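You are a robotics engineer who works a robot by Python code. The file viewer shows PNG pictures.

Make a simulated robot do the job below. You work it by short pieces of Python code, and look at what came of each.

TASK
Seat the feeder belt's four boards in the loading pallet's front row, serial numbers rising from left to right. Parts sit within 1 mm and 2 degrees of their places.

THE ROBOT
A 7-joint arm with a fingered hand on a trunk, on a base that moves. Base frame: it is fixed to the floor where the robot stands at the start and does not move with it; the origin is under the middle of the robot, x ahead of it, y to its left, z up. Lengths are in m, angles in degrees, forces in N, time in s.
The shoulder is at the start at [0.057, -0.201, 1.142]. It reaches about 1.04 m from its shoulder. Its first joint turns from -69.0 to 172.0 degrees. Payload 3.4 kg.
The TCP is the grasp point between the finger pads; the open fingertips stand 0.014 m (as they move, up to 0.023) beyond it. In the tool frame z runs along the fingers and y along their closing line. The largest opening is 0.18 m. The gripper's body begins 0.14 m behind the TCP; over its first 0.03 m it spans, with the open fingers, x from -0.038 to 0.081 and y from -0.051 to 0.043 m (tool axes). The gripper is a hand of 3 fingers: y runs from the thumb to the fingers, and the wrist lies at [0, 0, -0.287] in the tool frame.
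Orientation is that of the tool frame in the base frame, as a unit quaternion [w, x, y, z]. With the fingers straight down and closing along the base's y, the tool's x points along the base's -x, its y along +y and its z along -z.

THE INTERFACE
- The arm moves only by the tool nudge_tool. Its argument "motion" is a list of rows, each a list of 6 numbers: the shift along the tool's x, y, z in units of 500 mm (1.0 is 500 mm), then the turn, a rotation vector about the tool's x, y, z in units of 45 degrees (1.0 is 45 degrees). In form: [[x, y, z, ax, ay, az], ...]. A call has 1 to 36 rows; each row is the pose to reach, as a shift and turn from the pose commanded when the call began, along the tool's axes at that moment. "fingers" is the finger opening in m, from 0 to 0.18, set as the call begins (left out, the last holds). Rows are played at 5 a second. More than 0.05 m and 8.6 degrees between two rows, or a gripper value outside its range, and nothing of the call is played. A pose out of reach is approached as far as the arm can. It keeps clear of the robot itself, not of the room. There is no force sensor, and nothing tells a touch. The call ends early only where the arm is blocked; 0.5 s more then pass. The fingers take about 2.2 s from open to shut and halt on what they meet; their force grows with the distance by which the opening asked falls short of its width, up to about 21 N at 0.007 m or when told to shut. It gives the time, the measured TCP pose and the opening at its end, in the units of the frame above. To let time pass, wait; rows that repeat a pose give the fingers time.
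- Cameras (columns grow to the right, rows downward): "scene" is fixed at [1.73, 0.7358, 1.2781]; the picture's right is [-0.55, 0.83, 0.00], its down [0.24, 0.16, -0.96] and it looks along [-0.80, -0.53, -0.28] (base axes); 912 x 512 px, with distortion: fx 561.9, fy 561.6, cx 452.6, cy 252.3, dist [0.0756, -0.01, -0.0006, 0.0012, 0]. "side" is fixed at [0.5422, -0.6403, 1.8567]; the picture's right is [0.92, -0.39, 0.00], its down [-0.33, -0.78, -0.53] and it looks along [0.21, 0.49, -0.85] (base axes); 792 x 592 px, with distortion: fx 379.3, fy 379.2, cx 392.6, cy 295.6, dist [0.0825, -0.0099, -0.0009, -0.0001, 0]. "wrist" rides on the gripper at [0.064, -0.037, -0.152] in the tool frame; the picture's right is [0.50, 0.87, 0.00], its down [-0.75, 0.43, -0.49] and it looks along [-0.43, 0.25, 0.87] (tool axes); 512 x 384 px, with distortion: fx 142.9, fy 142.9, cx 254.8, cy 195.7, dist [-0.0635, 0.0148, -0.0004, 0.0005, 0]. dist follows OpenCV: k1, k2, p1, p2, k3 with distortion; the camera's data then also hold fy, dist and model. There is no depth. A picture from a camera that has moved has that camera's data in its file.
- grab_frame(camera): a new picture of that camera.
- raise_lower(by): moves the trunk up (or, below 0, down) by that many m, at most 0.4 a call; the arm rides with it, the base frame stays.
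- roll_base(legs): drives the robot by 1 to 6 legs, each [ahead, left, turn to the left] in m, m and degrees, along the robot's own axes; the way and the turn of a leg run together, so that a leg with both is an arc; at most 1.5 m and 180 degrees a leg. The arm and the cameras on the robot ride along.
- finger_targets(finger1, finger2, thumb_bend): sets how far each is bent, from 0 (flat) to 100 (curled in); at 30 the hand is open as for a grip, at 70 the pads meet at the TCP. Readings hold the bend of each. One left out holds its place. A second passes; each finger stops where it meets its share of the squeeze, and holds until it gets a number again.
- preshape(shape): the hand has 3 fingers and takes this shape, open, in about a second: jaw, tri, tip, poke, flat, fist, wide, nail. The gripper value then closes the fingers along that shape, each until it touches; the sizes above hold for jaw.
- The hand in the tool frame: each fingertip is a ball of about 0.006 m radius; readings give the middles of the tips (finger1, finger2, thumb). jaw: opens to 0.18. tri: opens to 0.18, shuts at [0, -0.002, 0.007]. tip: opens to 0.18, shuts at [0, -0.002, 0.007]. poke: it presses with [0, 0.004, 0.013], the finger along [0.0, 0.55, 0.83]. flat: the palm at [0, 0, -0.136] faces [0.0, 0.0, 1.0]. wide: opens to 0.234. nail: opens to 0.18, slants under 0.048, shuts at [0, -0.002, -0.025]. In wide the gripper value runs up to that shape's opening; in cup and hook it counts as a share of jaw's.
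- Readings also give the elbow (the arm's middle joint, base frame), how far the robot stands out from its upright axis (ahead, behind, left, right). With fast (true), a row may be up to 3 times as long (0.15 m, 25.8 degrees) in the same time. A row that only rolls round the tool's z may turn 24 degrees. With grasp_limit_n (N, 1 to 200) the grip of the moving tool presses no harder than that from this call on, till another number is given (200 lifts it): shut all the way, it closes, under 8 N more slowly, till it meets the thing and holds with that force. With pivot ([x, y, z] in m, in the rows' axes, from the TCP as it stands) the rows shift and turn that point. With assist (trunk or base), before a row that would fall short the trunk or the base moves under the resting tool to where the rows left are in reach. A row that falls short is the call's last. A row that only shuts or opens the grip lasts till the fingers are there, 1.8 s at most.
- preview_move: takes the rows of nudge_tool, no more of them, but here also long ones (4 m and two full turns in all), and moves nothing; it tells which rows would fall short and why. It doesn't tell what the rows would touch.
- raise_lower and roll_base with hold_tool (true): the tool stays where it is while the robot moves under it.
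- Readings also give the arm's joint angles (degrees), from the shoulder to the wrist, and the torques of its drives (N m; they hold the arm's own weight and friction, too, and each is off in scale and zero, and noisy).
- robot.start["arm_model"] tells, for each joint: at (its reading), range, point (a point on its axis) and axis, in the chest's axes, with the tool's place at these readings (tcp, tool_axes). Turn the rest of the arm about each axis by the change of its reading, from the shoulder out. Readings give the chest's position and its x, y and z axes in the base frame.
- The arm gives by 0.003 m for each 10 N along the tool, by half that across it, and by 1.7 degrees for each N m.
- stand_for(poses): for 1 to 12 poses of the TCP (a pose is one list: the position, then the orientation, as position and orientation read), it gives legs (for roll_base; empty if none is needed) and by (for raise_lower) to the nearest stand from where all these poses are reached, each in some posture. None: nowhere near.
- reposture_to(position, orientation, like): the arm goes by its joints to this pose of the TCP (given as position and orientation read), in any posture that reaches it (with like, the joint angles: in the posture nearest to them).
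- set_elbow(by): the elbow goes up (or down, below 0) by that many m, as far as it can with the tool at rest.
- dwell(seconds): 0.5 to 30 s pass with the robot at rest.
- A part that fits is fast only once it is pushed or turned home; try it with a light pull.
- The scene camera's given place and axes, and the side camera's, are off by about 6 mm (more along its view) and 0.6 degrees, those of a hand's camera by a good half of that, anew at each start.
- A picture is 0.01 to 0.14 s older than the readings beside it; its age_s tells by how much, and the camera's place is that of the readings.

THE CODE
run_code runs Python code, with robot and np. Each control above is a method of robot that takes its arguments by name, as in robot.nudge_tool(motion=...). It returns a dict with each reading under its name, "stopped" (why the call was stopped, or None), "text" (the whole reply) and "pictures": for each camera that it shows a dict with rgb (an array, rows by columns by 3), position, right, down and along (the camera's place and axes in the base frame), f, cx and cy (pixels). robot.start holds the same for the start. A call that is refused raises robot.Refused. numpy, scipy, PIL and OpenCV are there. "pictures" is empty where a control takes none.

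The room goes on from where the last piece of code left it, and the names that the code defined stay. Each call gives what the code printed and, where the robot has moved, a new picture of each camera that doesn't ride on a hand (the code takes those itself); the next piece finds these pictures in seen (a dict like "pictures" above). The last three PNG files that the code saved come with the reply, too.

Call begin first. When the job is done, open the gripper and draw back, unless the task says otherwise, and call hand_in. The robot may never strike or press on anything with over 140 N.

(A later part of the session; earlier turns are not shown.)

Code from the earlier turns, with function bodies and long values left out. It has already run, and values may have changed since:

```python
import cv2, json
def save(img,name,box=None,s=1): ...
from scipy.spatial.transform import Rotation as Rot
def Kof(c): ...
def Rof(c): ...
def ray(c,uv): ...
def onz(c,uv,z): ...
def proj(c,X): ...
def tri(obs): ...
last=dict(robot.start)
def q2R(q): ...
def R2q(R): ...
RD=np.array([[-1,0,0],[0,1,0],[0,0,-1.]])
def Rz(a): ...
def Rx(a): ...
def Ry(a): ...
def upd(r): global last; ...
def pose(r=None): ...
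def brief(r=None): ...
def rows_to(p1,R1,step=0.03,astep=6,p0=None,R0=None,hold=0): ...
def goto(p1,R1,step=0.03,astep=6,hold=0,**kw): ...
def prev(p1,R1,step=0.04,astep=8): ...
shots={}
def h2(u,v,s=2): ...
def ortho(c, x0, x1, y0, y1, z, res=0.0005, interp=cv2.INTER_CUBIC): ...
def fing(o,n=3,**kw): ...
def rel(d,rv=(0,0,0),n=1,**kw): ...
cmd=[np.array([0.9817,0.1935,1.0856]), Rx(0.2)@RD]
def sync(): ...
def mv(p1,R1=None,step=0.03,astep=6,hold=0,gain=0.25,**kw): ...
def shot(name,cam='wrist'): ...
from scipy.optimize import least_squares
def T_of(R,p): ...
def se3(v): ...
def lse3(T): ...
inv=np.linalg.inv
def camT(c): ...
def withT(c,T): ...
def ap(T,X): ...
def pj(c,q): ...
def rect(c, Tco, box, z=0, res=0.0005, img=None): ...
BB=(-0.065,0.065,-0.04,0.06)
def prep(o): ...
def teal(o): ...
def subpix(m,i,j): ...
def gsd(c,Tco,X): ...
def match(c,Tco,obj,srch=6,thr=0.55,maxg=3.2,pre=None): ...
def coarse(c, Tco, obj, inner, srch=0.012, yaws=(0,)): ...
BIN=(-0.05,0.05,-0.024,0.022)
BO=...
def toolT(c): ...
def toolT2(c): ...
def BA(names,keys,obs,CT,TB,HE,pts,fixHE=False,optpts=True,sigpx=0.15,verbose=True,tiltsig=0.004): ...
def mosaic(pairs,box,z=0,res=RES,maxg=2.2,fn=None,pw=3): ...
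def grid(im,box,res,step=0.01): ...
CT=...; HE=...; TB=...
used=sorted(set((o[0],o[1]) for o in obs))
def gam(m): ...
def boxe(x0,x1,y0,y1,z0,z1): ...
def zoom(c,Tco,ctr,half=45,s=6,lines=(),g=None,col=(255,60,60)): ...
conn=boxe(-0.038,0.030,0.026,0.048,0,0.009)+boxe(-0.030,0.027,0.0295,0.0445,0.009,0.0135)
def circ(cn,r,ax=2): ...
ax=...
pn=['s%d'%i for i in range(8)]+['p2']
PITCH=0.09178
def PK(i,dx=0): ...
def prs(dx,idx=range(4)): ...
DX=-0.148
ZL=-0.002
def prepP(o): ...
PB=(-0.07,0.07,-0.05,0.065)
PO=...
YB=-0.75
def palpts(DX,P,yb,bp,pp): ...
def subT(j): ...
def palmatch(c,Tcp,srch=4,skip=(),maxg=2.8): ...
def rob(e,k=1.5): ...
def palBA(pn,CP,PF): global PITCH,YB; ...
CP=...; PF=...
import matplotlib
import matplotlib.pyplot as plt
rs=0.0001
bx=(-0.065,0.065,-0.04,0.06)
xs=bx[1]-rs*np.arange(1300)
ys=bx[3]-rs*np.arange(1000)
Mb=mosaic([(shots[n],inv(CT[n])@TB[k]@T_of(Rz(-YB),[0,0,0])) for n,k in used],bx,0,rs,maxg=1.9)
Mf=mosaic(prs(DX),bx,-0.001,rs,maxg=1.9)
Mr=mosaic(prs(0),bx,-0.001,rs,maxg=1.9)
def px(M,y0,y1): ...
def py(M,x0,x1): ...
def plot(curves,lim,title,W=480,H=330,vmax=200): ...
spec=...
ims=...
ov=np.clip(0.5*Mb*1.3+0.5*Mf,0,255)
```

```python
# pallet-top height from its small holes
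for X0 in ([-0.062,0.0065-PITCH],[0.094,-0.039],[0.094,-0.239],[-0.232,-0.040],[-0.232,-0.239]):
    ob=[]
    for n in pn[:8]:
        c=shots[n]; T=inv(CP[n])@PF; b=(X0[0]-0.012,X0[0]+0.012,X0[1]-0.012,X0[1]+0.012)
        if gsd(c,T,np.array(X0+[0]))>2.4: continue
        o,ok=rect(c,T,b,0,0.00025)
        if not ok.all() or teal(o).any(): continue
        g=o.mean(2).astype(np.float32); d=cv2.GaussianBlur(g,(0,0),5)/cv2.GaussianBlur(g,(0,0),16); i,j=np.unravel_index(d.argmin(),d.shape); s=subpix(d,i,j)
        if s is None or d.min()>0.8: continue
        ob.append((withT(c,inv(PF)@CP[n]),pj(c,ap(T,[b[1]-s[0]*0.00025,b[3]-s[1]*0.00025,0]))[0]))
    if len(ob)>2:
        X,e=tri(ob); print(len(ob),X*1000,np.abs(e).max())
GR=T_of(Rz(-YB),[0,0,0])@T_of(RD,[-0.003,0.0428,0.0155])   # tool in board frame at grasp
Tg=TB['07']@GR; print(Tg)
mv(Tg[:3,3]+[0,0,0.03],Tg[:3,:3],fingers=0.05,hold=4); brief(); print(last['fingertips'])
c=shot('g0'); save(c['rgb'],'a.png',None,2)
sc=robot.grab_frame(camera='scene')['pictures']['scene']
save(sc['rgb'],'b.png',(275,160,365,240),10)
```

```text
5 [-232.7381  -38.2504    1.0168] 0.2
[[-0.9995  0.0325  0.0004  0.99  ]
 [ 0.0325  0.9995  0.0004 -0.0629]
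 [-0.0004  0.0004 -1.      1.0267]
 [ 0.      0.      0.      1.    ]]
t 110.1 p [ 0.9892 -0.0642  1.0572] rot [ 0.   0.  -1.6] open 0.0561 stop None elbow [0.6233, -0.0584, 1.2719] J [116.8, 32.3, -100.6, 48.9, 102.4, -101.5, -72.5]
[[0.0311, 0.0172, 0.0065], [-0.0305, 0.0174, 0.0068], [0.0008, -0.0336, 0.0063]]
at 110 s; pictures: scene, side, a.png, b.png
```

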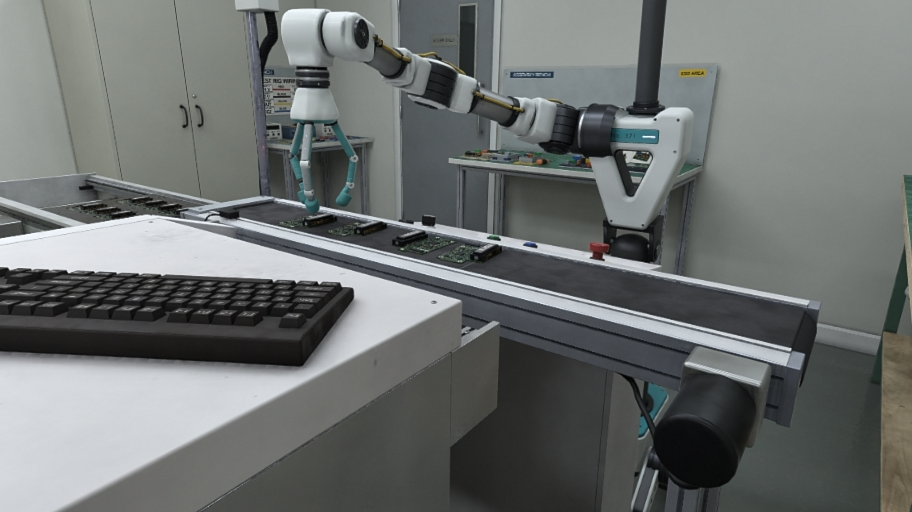

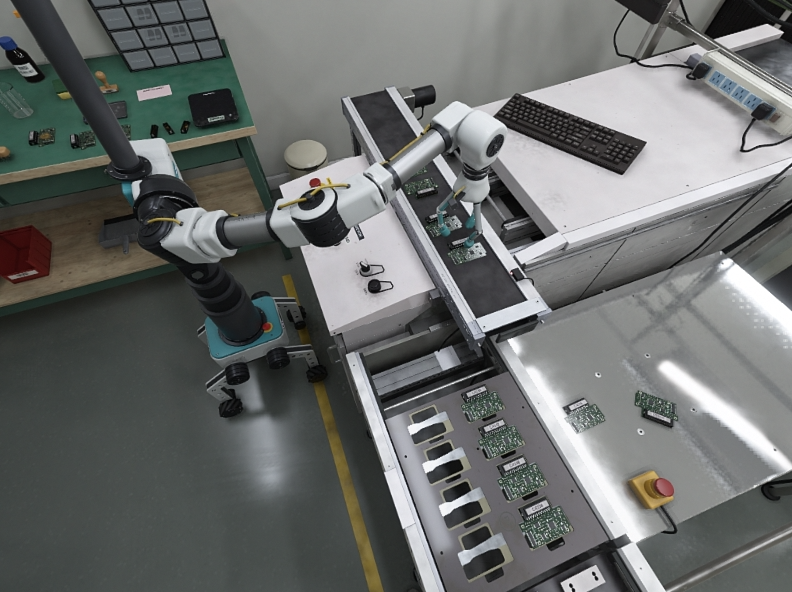

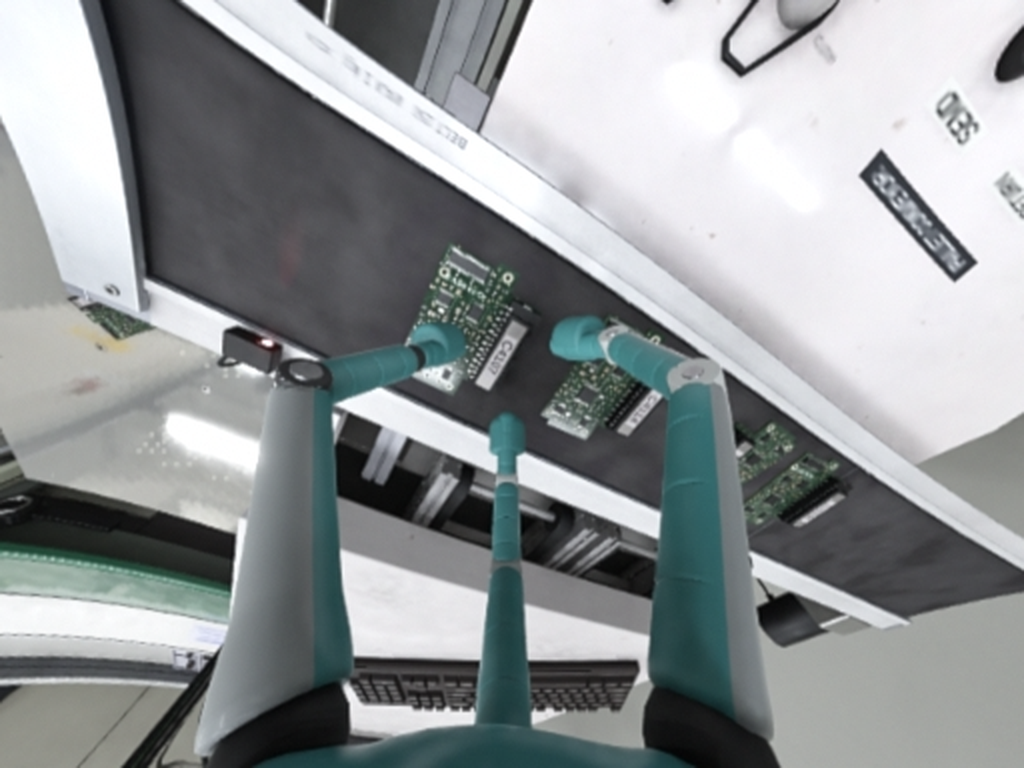

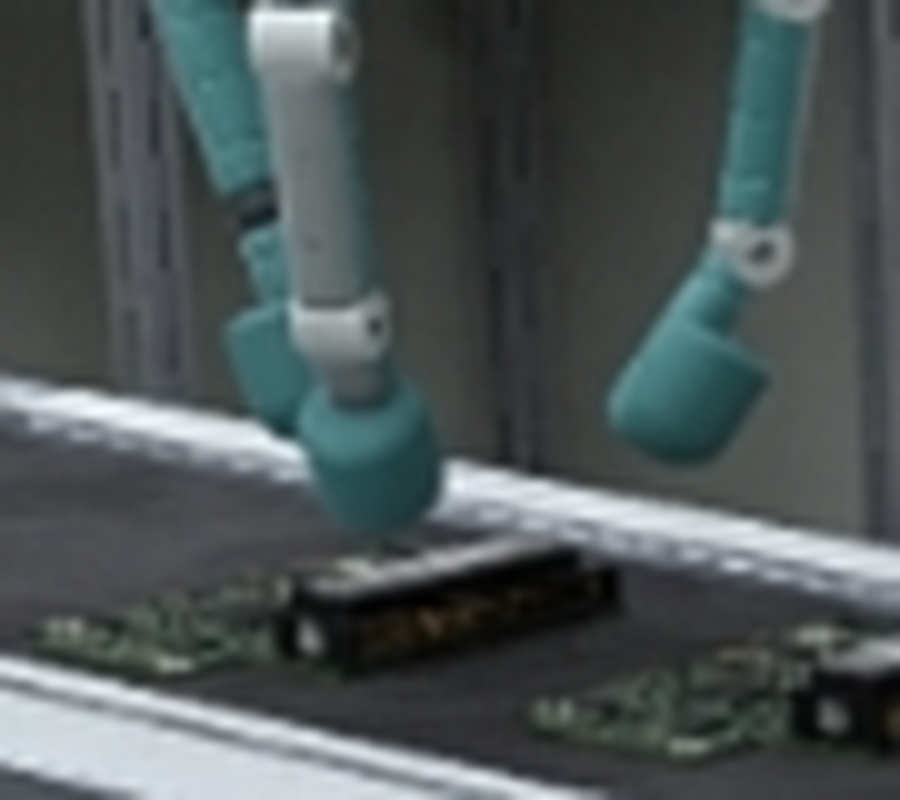

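```python
upd(robot.dwell(seconds=1)); print(last['opening'],last['fingertips'])
c=shots['b22']; L=[]
for t in c['tips']:
    for ax in range(3): L+=circ(np.array(t),0.006,ax)
ims=[zoom(c,inv(HE),t,30,8,L) for t in c['tips']]
save(np.hstack(ims),'a.png')
# scene camera: refine with belt boards' labels then overlay balls
scn=shot('sc0','scene')
def balls(r,col=(255,60,60)):
    Tt=toolT(r); L=[]
    for t in r['tips']:
        for ax in range(3): L+=[(ap(Tt,a)[0],ap(Tt,b)[0],col) for a,b in circ(np.array(t),0.006,ax)]
    return L
Lc=[(ap(TB[k],a)[0],ap(TB[k],b)[0],(255,255,0)) for k in TB for a,b in conn[12:]]
save(zoom(scn,inv(camT(scn)),cmd[0]-[0,0,0.015],45,10,balls(scn)+Lc),'b.png')
save(zoom(scn,inv(camT(scn)),[0.985,0.13,1.02],130,5,Lc)[400:900],'c.png')
```

```text
0.0486 [[0.0268, 0.0158, 0.0078], [-0.0271, 0.0166, 0.0079], [0.0, -0.0305, 0.0072]]
at 111 s; pictures: scene, side, a.png, b.png, c.png
```

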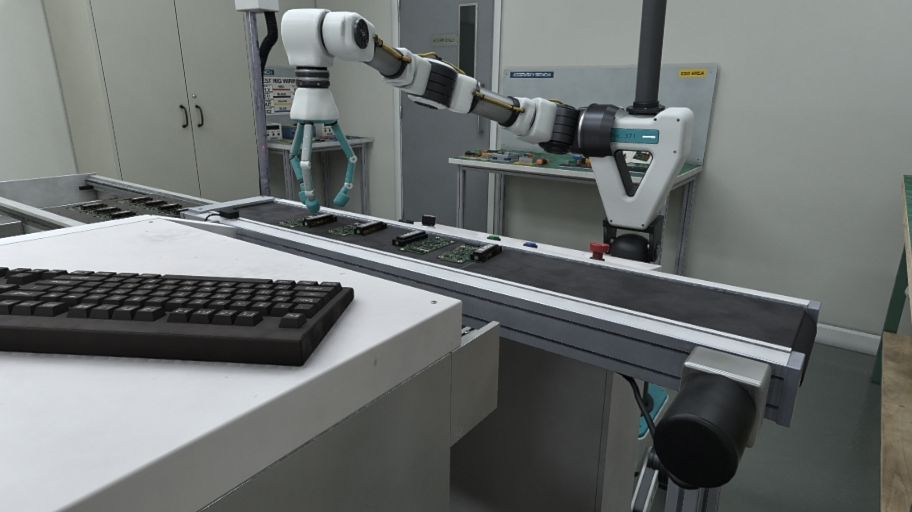

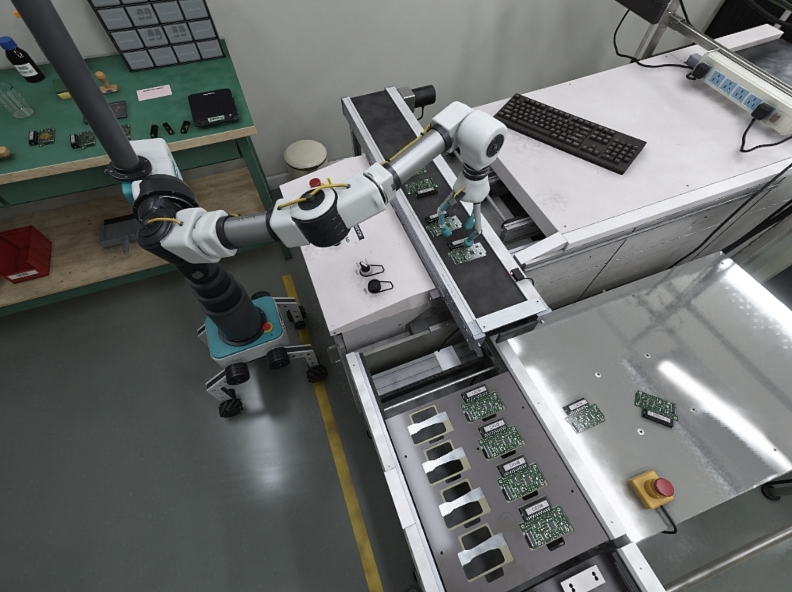

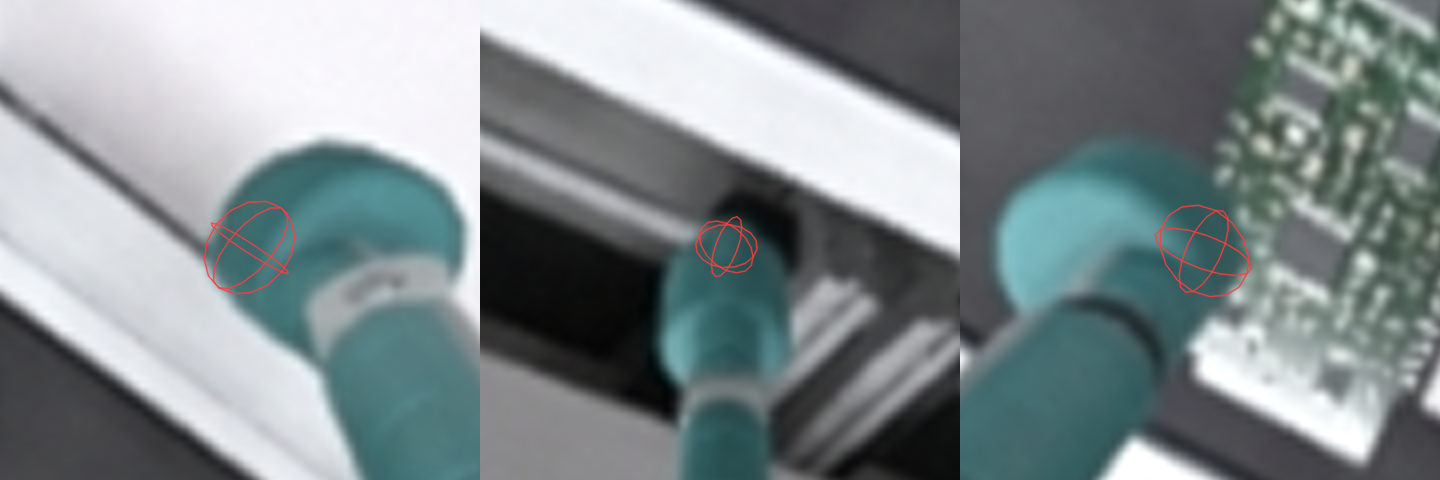

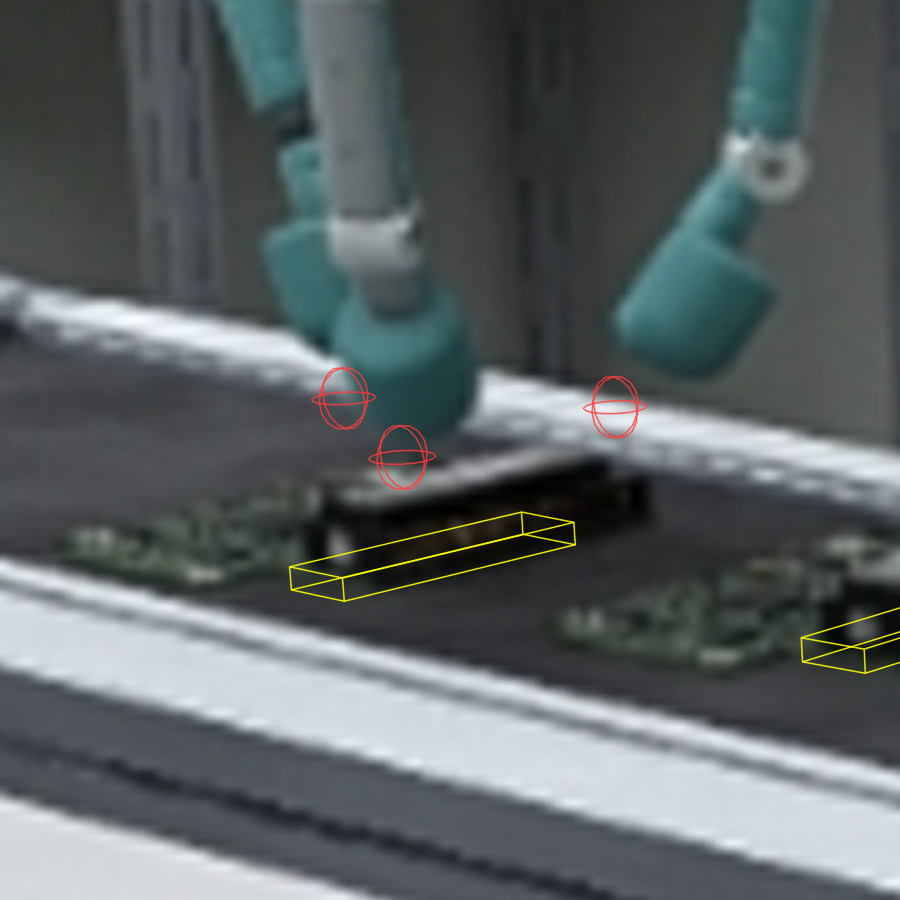

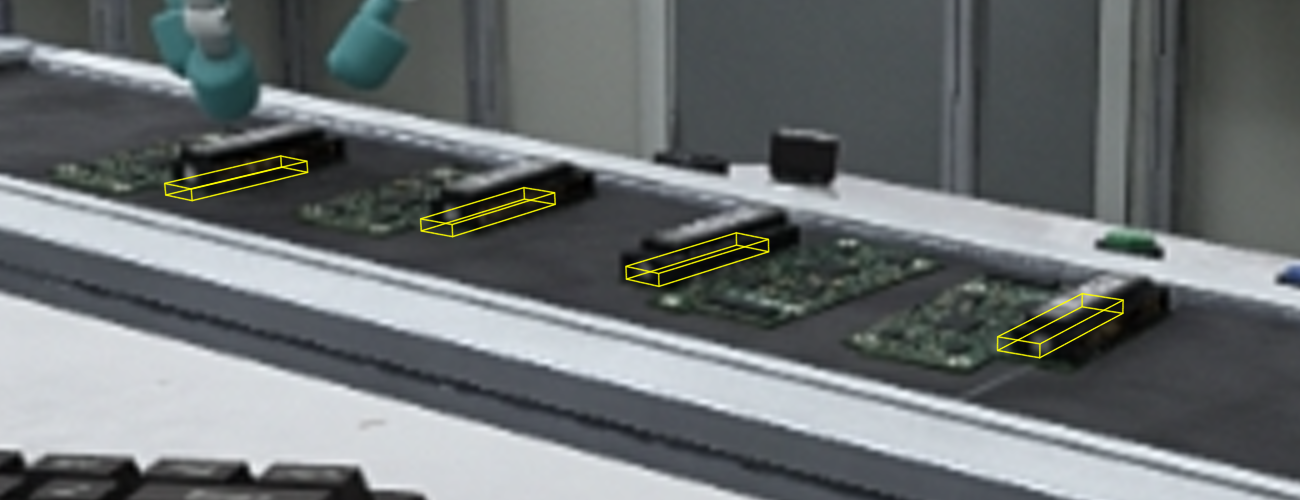

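```python
def pnp(c,T0,X,uv,prior=None,psig=None,sig=0.15):
    # T0: object->camera. prior in the object's frame
    def fun(x):
        T=T0@se3(x); e=rob((pj(c,ap(T,X))-uv)/sig).ravel()
        if prior is not None: e=np.r_[e,lse3(inv(prior)@T)/psig]
        return e
    s=least_squares(fun,np.zeros(6),x_scale=0.001); T=T0@se3(s.x)
    e=np.linalg.norm(pj(c,ap(T,X))-uv,axis=1); sd=np.sqrt(np.diag(np.linalg.inv(s.jac.T@s.jac)))
    return T,np.median(e),sd
def board_in_cam(c,T0,tilt=0.01,co=True,srch=0.006,yaws=(-2,0,2),maxg=2.6):
    T=T0
    if co: sc_,T=coarse(c,T0,BO,BIN,srch=srch,yaws=yaws)
    for it in range(3):
        m=match(c,T,BO,4,thr=0.62,maxg=maxg)
        if len(m)<5: return None,len(m),None,None
        T,e,sd=pnp(c,T,BO['p3'][[a for a,_,_ in m]],np.array([u for _,u,_ in m]),T0,np.array([.02,.02,.02,tilt,tilt,.2]))
    return T,len(m),e,sd
def fmt(T): 
    v=lse3(T); return 'mm %s deg %s'%(np.round(v[:3]*1000,2),np.round(np.degrees(v[3:]),2))
GR=T_of(Rz(-YB),[0,0,0])@T_of(RD,[-0.003,0.0428,0.0168])
def see_board(k,name):
    c=shot(name); Tt=toolT2(c); T,n,e,sd=board_in_cam(c,inv(Tt@HE)@TB[k],tilt=0.003)
    Ttb=HE@T
    print(name,'n',n,'e %.2f'%e,'board world',fmt(Tt@Ttb),'| tool off grasp (board frame)',fmt(inv(Ttb)@inv(GR)))
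    return Ttb
def to_grasp(Ttb,dz,**kw):
    Tn=T_of(cmd[1],cmd[0])@Ttb@T_of(np.eye(3),[0,0,dz])@GR
    yaw=np.degrees(np.arctan2(*(Tn[:3,:3]@RD.T)[[1,0],0]))
    return mv(Tn[:3,3],Rz(yaw)@RD,gain=0,**kw)
Ttb=see_board('07','g1')
to_grasp(Ttb,0.008,step=0.008,hold=2); brief()
Ttb=see_board('07','g2')
to_grasp(Ttb,0.0,step=0.003,hold=2); brief()
Ttb=see_board('07','g3')
save(zoom(shots['g3'],inv(HE),[0,0,0],70,6),'a.png')
scn=shot('sc0','scene'); save(scn['rgb'],'b.png',(275,175,365,240),10)
```

```text
g1 n 13 e 0.07 board world mm [ 992.51 -105.18 1010.85] deg [ 0.01 -0.04 -2.86] | tool off grasp (board frame) mm [-1.52 -1.77 28.9 ] deg [ 0.   -0.    0.47]
t 112.6 p [ 0.9907 -0.0617  1.0372] rot [ 0.11  0.12 -2.18] open 0.0484 stop None elbow [0.6242, -0.0634, 1.2642] J [115.3, 32.8, -101.7, 50.3, 102.9, -99.2, -71.3]
g2 n 14 e 0.09 board world mm [ 991.46 -105.74 1011.34] deg [ 0.05 -0.08 -2.78] | tool off grasp (board frame) mm [0.98 1.   8.14] deg [ 0.    0.12 -0.13]
t 113.6 p [ 0.991  -0.0644  1.0287] rot [ 0.11  0.12 -2.18] open 0.0484 stop None elbow [0.6223, -0.0644, 1.2596] J [114.7, 33.6, -101.6, 51.7, 102.6, -98.5, -70.8]
g3 n 13 e 0.07 board world mm [ 991.96 -106.39 1011.66] deg [ 0.01 -0.06 -2.75] | tool off grasp (board frame) mm [ 0.42  0.   -0.62] deg [ 0.03  0.12 -0.14]
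at 114 s; pictures: scene, side, a.png, b.png
```

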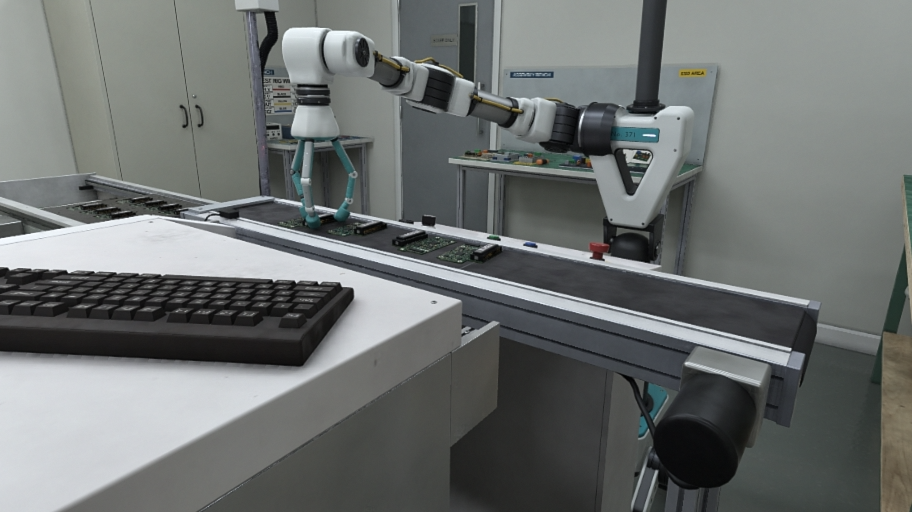

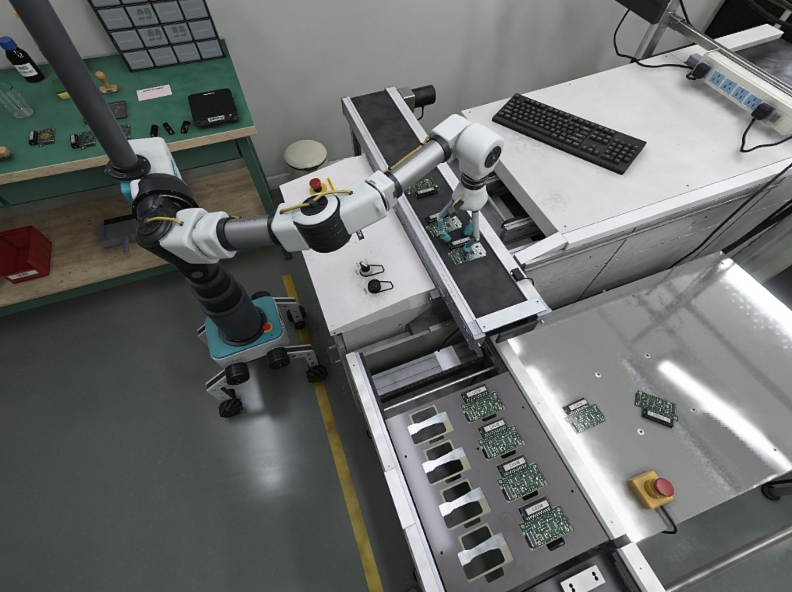

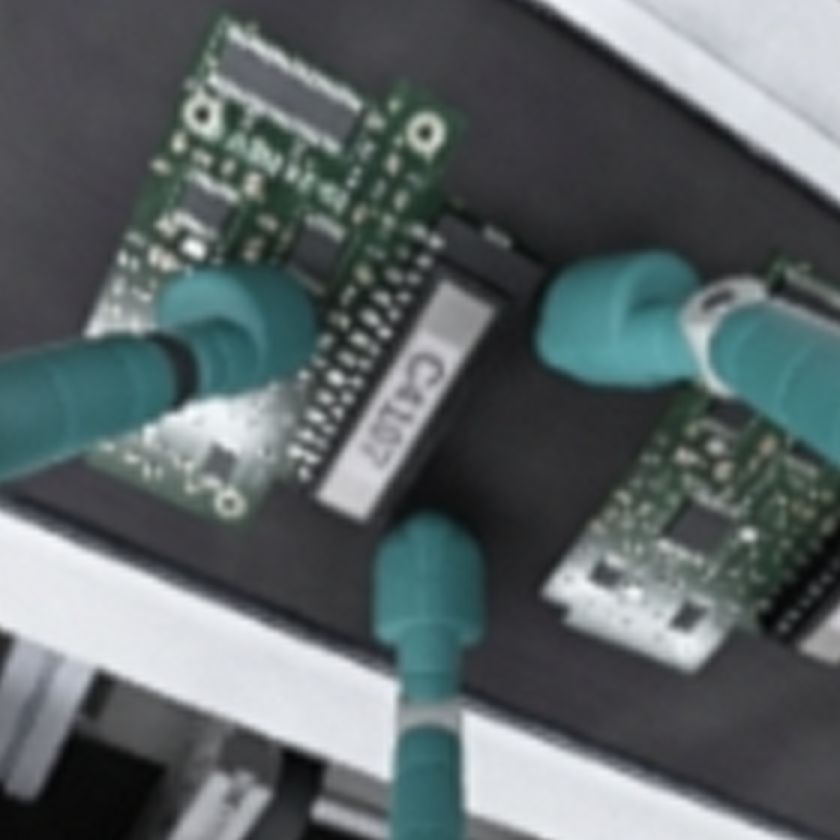

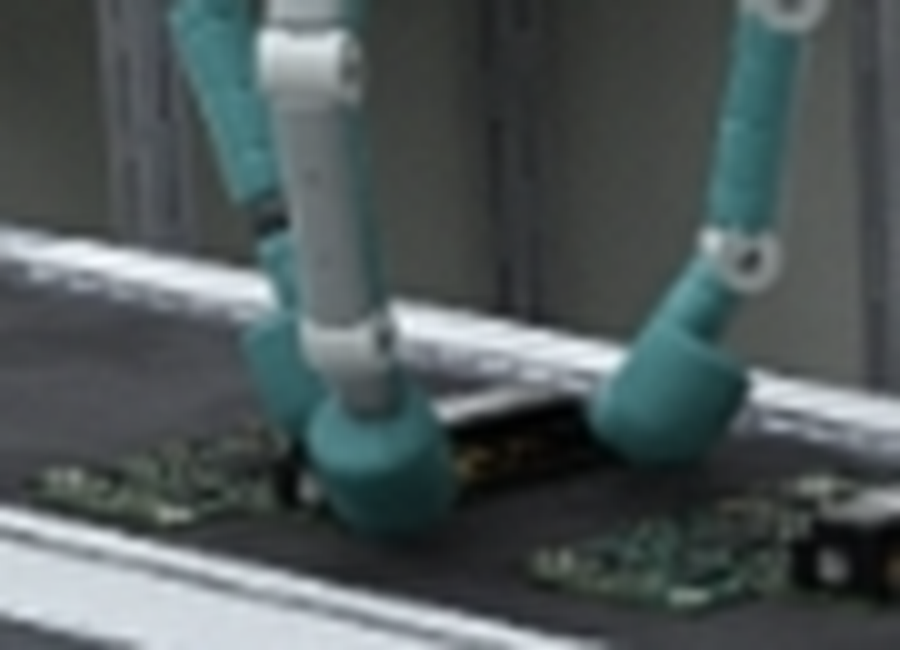

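```python
r=fing(0.0,8,grasp_limit_n=8); brief(); print(r['fingertips'],r['bend']); print(r['text'][-200:])
upd(robot.dwell(seconds=1)); print(last['opening'],last['fingertips'])
Ttb=see_board('07','g4')
save(zoom(shots['g4'],inv(HE),[0,0,0],70,6),'a.png')
scn=shot('sc0','scene'); save(scn['rgb'],'b.png',(275,175,365,240),10)
```

```text
t 116.4 p [ 0.9907 -0.0646  1.0289] rot [ 0.11  0.12 -2.18] open 0.0192 stop None elbow [0.6223, -0.0644, 1.2596] J [114.7, 33.6, -101.7, 51.6, 102.6, -98.5, -70.8]
[[0.0097, 0.0072, 0.0048], [-0.0028, 0.0069, 0.0074], [-0.0005, -0.0222, 0.0075]] [68.0, 70.0, 63.0]
eading: [0.2482, 0.3221, -0.5]
stands out: [0.799, 0.287, 0.269, 0.465]
chest position: [0.2862, 0.3165, 1.1603]
chest axes: [[0.994, -0.0047, -0.1095], [0.0052, 1.0, 0.0045], [0.1095, -0.005, 0.994]]
0.0196 [[0.0087, 0.0066, 0.0055], [-0.0025, 0.006, 0.0076], [-0.0004, -0.0221, 0.0078]]
g4 n 13 e 0.10 board world mm [ 992.63 -108.49 1011.88] deg [ 0.04 -0.06  1.96] | tool off grasp (board frame) mm [-0.24  2.14 -0.55] deg [-0.04  0.13 -4.85]
at 117 s; pictures: scene, side, a.png, b.png
```

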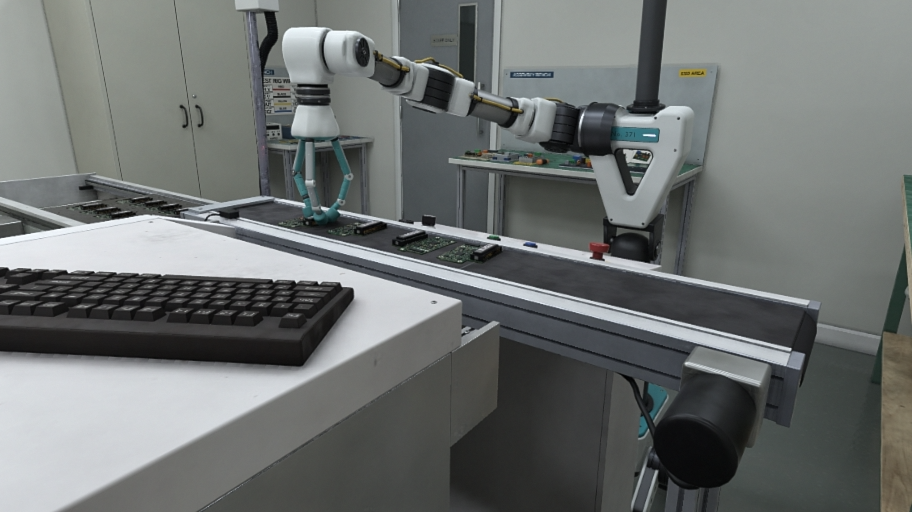

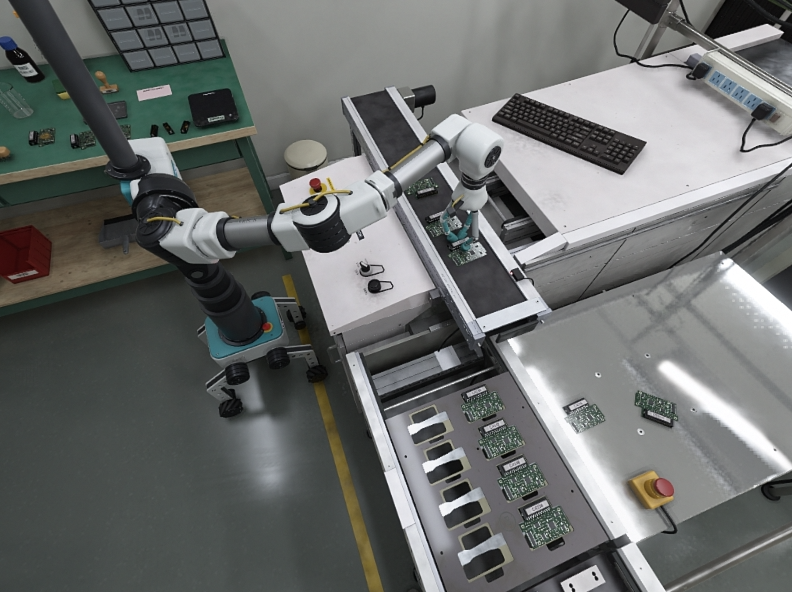

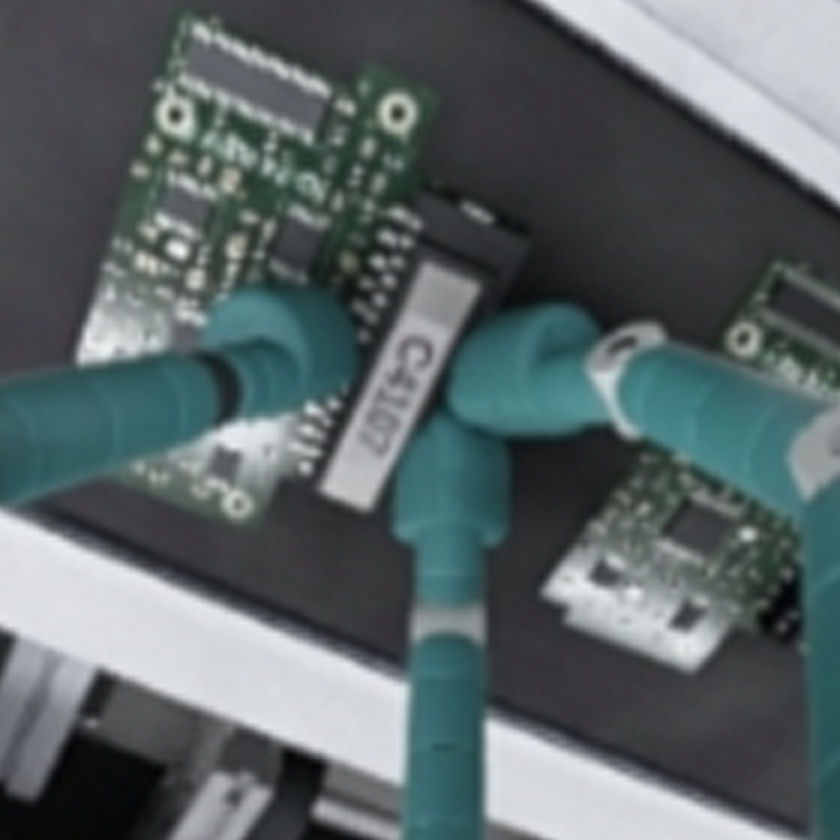

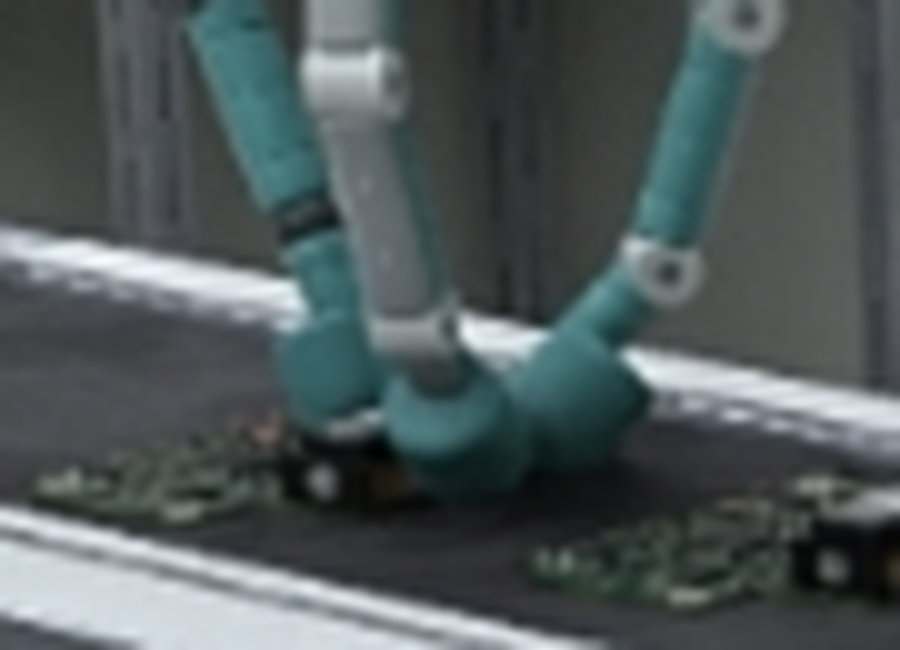

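```python
def held(name,T0=None,tilt=0.05,co=True):
    global TH
    c=shot(name); T,n,e,sd=board_in_cam(c,inv(HE)@(TH if T0 is None else T0),tilt=tilt,co=co,srch=0.004)
    if T is None: print(name,'board not found',n); return None
    TH=HE@T
    print(name,'n',n,'e %.2f'%e,'board vs nominal grasp',fmt(GR@TH),'sd',np.round(sd*np.array([1000]*3+[57.3]*3),2),'open',last['opening'])
    return TH
TH=Ttb.copy(); held('h0')
mv(cmd[0]+[0,0,0.006],step=0.002,hold=3,gain=0); held('h1'); print(last['fingertips'])
upd(robot.dwell(seconds=2)); held('h2'); print(last['fingertips'])
save(zoom(shots['h2'],inv(HE),[0,0,0],70,6),'a.png')
scn=shot('sc0','scene'); save(scn['rgb'],'b.png',(275,175,365,240),10)
```

```text
h0 n 13 e 0.09 board vs nominal grasp mm [ 0.51 -2.13  0.33] deg [ 0.02 -0.51  4.87] sd [0.17 0.1  0.51 0.89 0.58 0.14] open 0.0196
h1 n 13 e 0.11 board vs nominal grasp mm [ 1.54 -2.57  0.05] deg [ 1.28 -1.22  6.27] sd [0.17 0.14 0.72 1.34 0.85 0.19] open 0.0212
[[0.0101, 0.0045, 0.0047], [-0.0018, 0.0061, 0.0058], [-0.0007, -0.0233, 0.0072]]
h2 n 14 e 0.08 board vs nominal grasp mm [ 1.38 -2.58  0.79] deg [ 1.29 -0.86  6.44] sd [0.16 0.11 0.5  0.85 0.57 0.13] open 0.0214
[[0.0101, 0.0045, 0.0047], [-0.0024, 0.0064, 0.0064], [-0.0007, -0.0233, 0.0072]]
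at 121 s; pictures: scene, side, a.png, b.png
```

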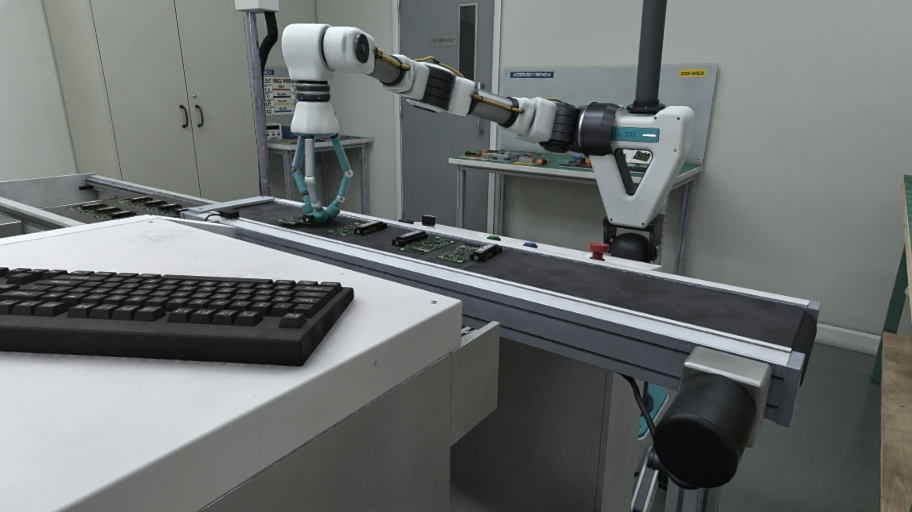

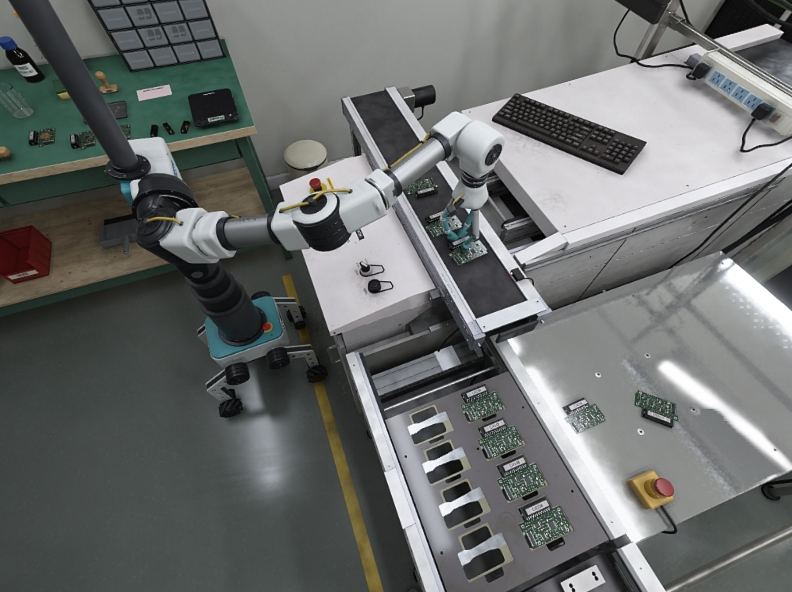

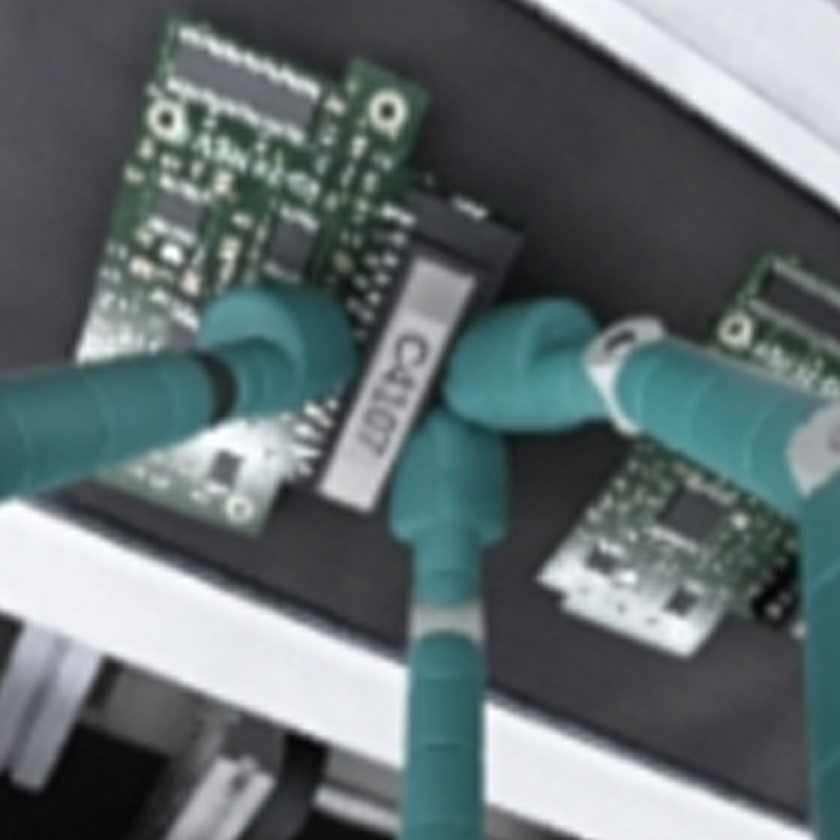

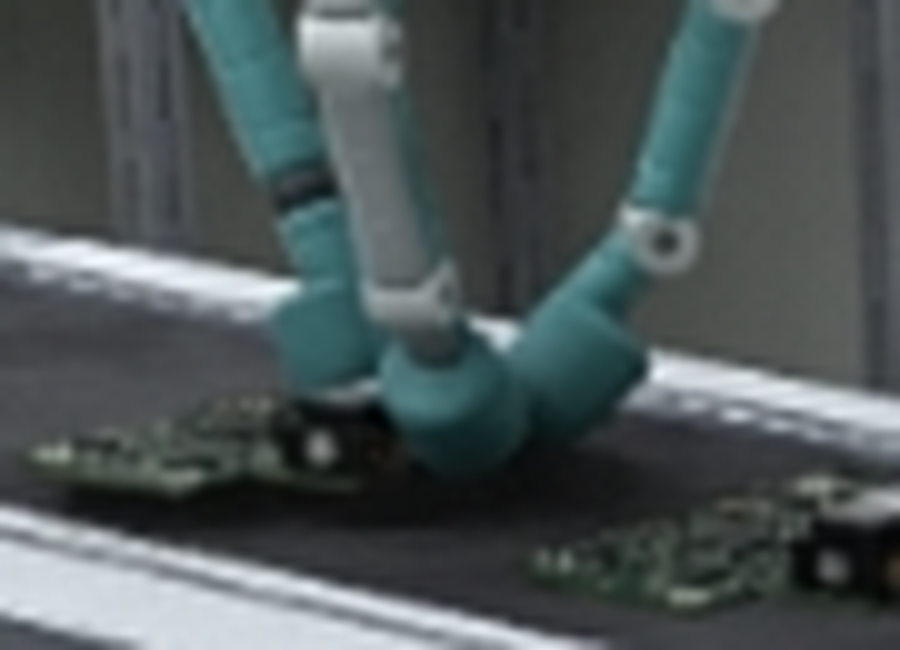

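```python
def prepL(o):
    g=o.astype(np.float32).mean(2); return cv2.GaussianBlur(g,(0,0),0.8)
LB=(-0.045,0.045,0.015,0.06)
LO={'box':LB,'hp':8,'z':0.0135,'prep':prepL,'pts':np.array([[x/1000,y/1000,0.0135] for x,y in [(24,42),(24,32.5),(-28,42),(-28,32)]])}
prsB=[(shots[n],inv(CT[n])@TB[k]) for n,k in used]
LO['tpl']=mosaic(prsB,LB,0.0135,fn=prepL,maxg=1.9)[...,0].astype(np.float32)
RO={'box':BB,'hp':8,'pts':np.array([[x/1000,y/1000,0] for x,y in [(45,18),(40.5,-19),(-47,17),(-29.5,-20)]]),'tpl':BO['tpl']}
def fit3(ob,thr):
    acc={a:[] for a in range(len(ob['pts']))}
    for c,T in prsB:
        for a,uv,q in match(c,T,ob,4,thr=thr,maxg=2.0): acc[a].append((withT(c,inv(T)),uv))
    out=[]
    for a in acc:
        X,e=tri(acc[a]); e=np.linalg.norm(e,axis=1); keep=[o for o,x in zip(acc[a],e) if x<0.35]; X,e2=tri(keep)
        print(len(acc[a]),len(keep),np.round(X*1000,2),np.median(e)); out.append(X)
    ob['p3']=np.array(out)
fit3(LO,0.85); fit3(RO,0.75)
def board_in_cam(c,T0,tilt=0.01,co=True,srch=0.006,yaws=(-2,0,2),maxg=2.6):
    T=T0
    if co: sc_,T=coarse(c,T0,BO,BIN,srch=srch,yaws=yaws)
    for it in range(3):
        X=[];U=[]
        for ob,thr in ((BO,0.62),(LO,0.85),(RO,0.72)):
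            for a,u,q in match(c,T,ob,4,thr=thr,maxg=maxg): X.append(ob['p3'][a]);U.append(u)
        if len(X)<5: return None,len(X),None,None
        T,e,sd=pnp(c,T,np.array(X),np.array(U),T0,np.array([.02,.02,.02,tilt,tilt,.2]))
    return T,len(X),e,sd
for n in ('g3','g4','h1','h2'):
    T,m,e,sd=board_in_cam(shots[n],inv(HE)@(TH if n!='g3' else inv(GR)),tilt=0.05); print(n,m,e,fmt(GR@HE@T),np.round(sd*np.array([1000]*3+[57.3]*3),2))
p0=cmd[0].copy()
for k in range(2):
    mv(p0+[0,-0.02,0.002],step=0.03,gain=0); mv(p0+[0,0,0],step=0.03,gain=0)
held('h3'); upd(robot.dwell(seconds=8)); held('h4'); print(last['fingertips'])
```

```text
35 31 [24.12 42.06 12.9 ] 0.14142135623730953
38 36 [24.17 32.64 12.79] 0.14142135623730953
45 44 [-27.97  42.04  12.74] 0.1
45 38 [-28.04  31.97  12.47] 0.223606797749979
18 18 [45.1  18.03 -0.76] 0.1
24 23 [ 40.58 -18.95  -0.64] 0.1
41 41 [-47.06  17.    -0.83] 0.1
41 41 [-29.45 -19.99  -0.68] 0.1
g3 20 0.06389683657037334 mm [-0.32 -0.04  0.3 ] deg [ 0.08 -0.33  0.16] [0.09 0.05 0.25 0.39 0.25 0.09]
g4 19 0.06192961593855958 mm [ 0.47 -2.09  0.42] deg [ 0.75 -0.12  5.  ] [0.1  0.06 0.29 0.43 0.3  0.09]
h1 17 0.07159240113094906 mm [ 1.5  -2.52  0.14] deg [ 1.32 -1.18  6.34] [0.1  0.09 0.31 0.48 0.48 0.13]
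h2 19 0.07026623817781343 mm [ 1.42 -2.56  0.63] deg [ 1.17 -0.87  6.52] [0.1  0.07 0.28 0.41 0.3  0.1 ]
h3 n 19 e 0.07 board vs nominal grasp mm [ 1.4  -2.56  0.62] deg [ 1.18 -0.62  6.49] sd [0.1  0.07 0.28 0.41 0.3  0.09] open 0.0214
h4 n 19 e 0.06 board vs nominal grasp mm [ 1.39 -2.56  0.65] deg [ 1.21 -0.61  6.5 ] sd [0.1  0.07 0.28 0.41 0.3  0.09] open 0.0214
[[0.0101, 0.0045, 0.0047], [-0.0024, 0.0064, 0.0064], [-0.0007, -0.0233, 0.0072]]
at 132 s; pictures: scene, side
```

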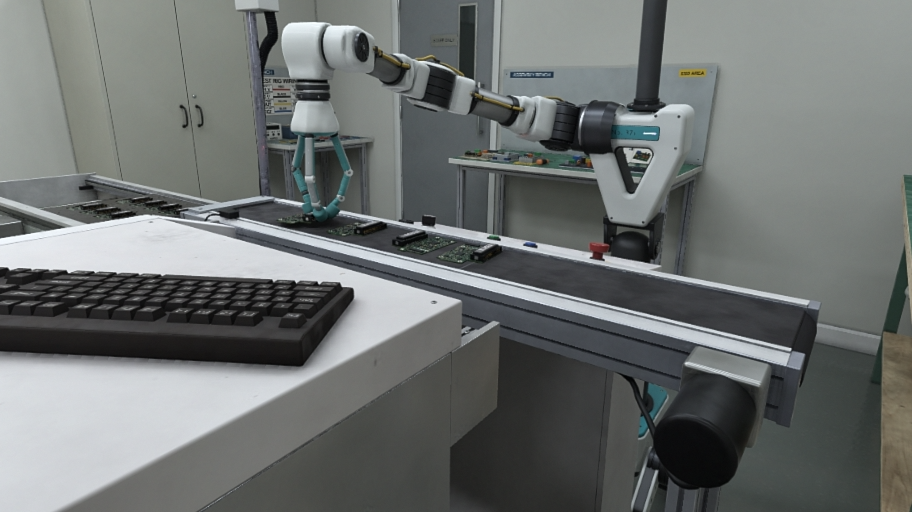

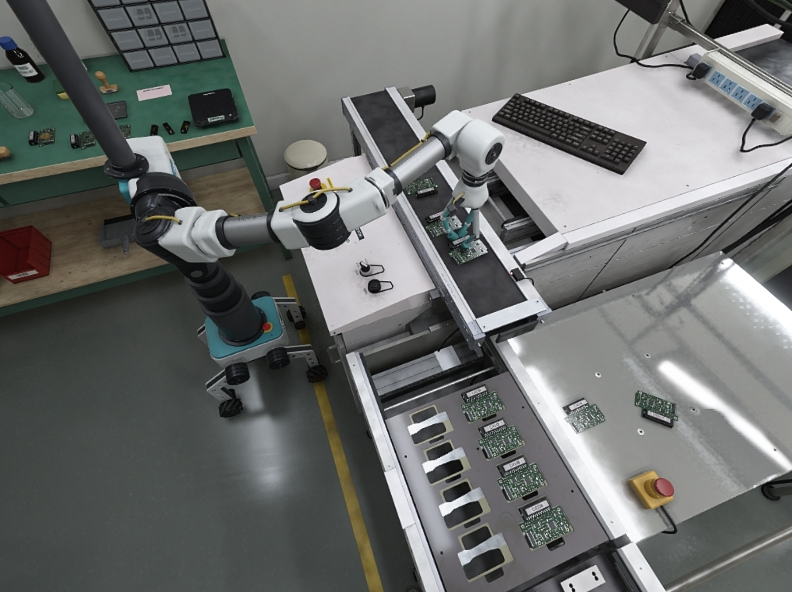

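```python
mv(cmd[0]+[0,0,0.065],step=0.012); held('h5')
def seatT(i): return PF@T_of(Rz(YB),[DX,-PITCH*i,0])
Tt=T_of(np.eye(3),[0,0,0.03])@seatT(0)@inv(TH); print(Tt)
print(robot.preview_move(motion=[[float(x) for x in a] for a in rows_to([0.75,-0.42,1.10],cmd[1],0.04,8,cmd[0],cmd[1])+rows_to(Tt[:3,3],Tt[:3,:3],1,90,cmd[0],cmd[1])])['text'])
```

```text
h5 board not found 0
[[-0.9891  0.1471 -0.0112  0.722 ]
 [ 0.1473  0.9889 -0.0192 -0.4125]
 [ 0.0083 -0.0207 -0.9998  0.8953]
 [ 0.      0.      0.      1.    ]]
every row is in reach
fingertips at the last pose, as now bent (base frame): [[0.717, -0.41, 0.888], [0.726, -0.411, 0.888], [0.721, -0.418, 0.89]]
at 135 s; pictures: scene, side
```

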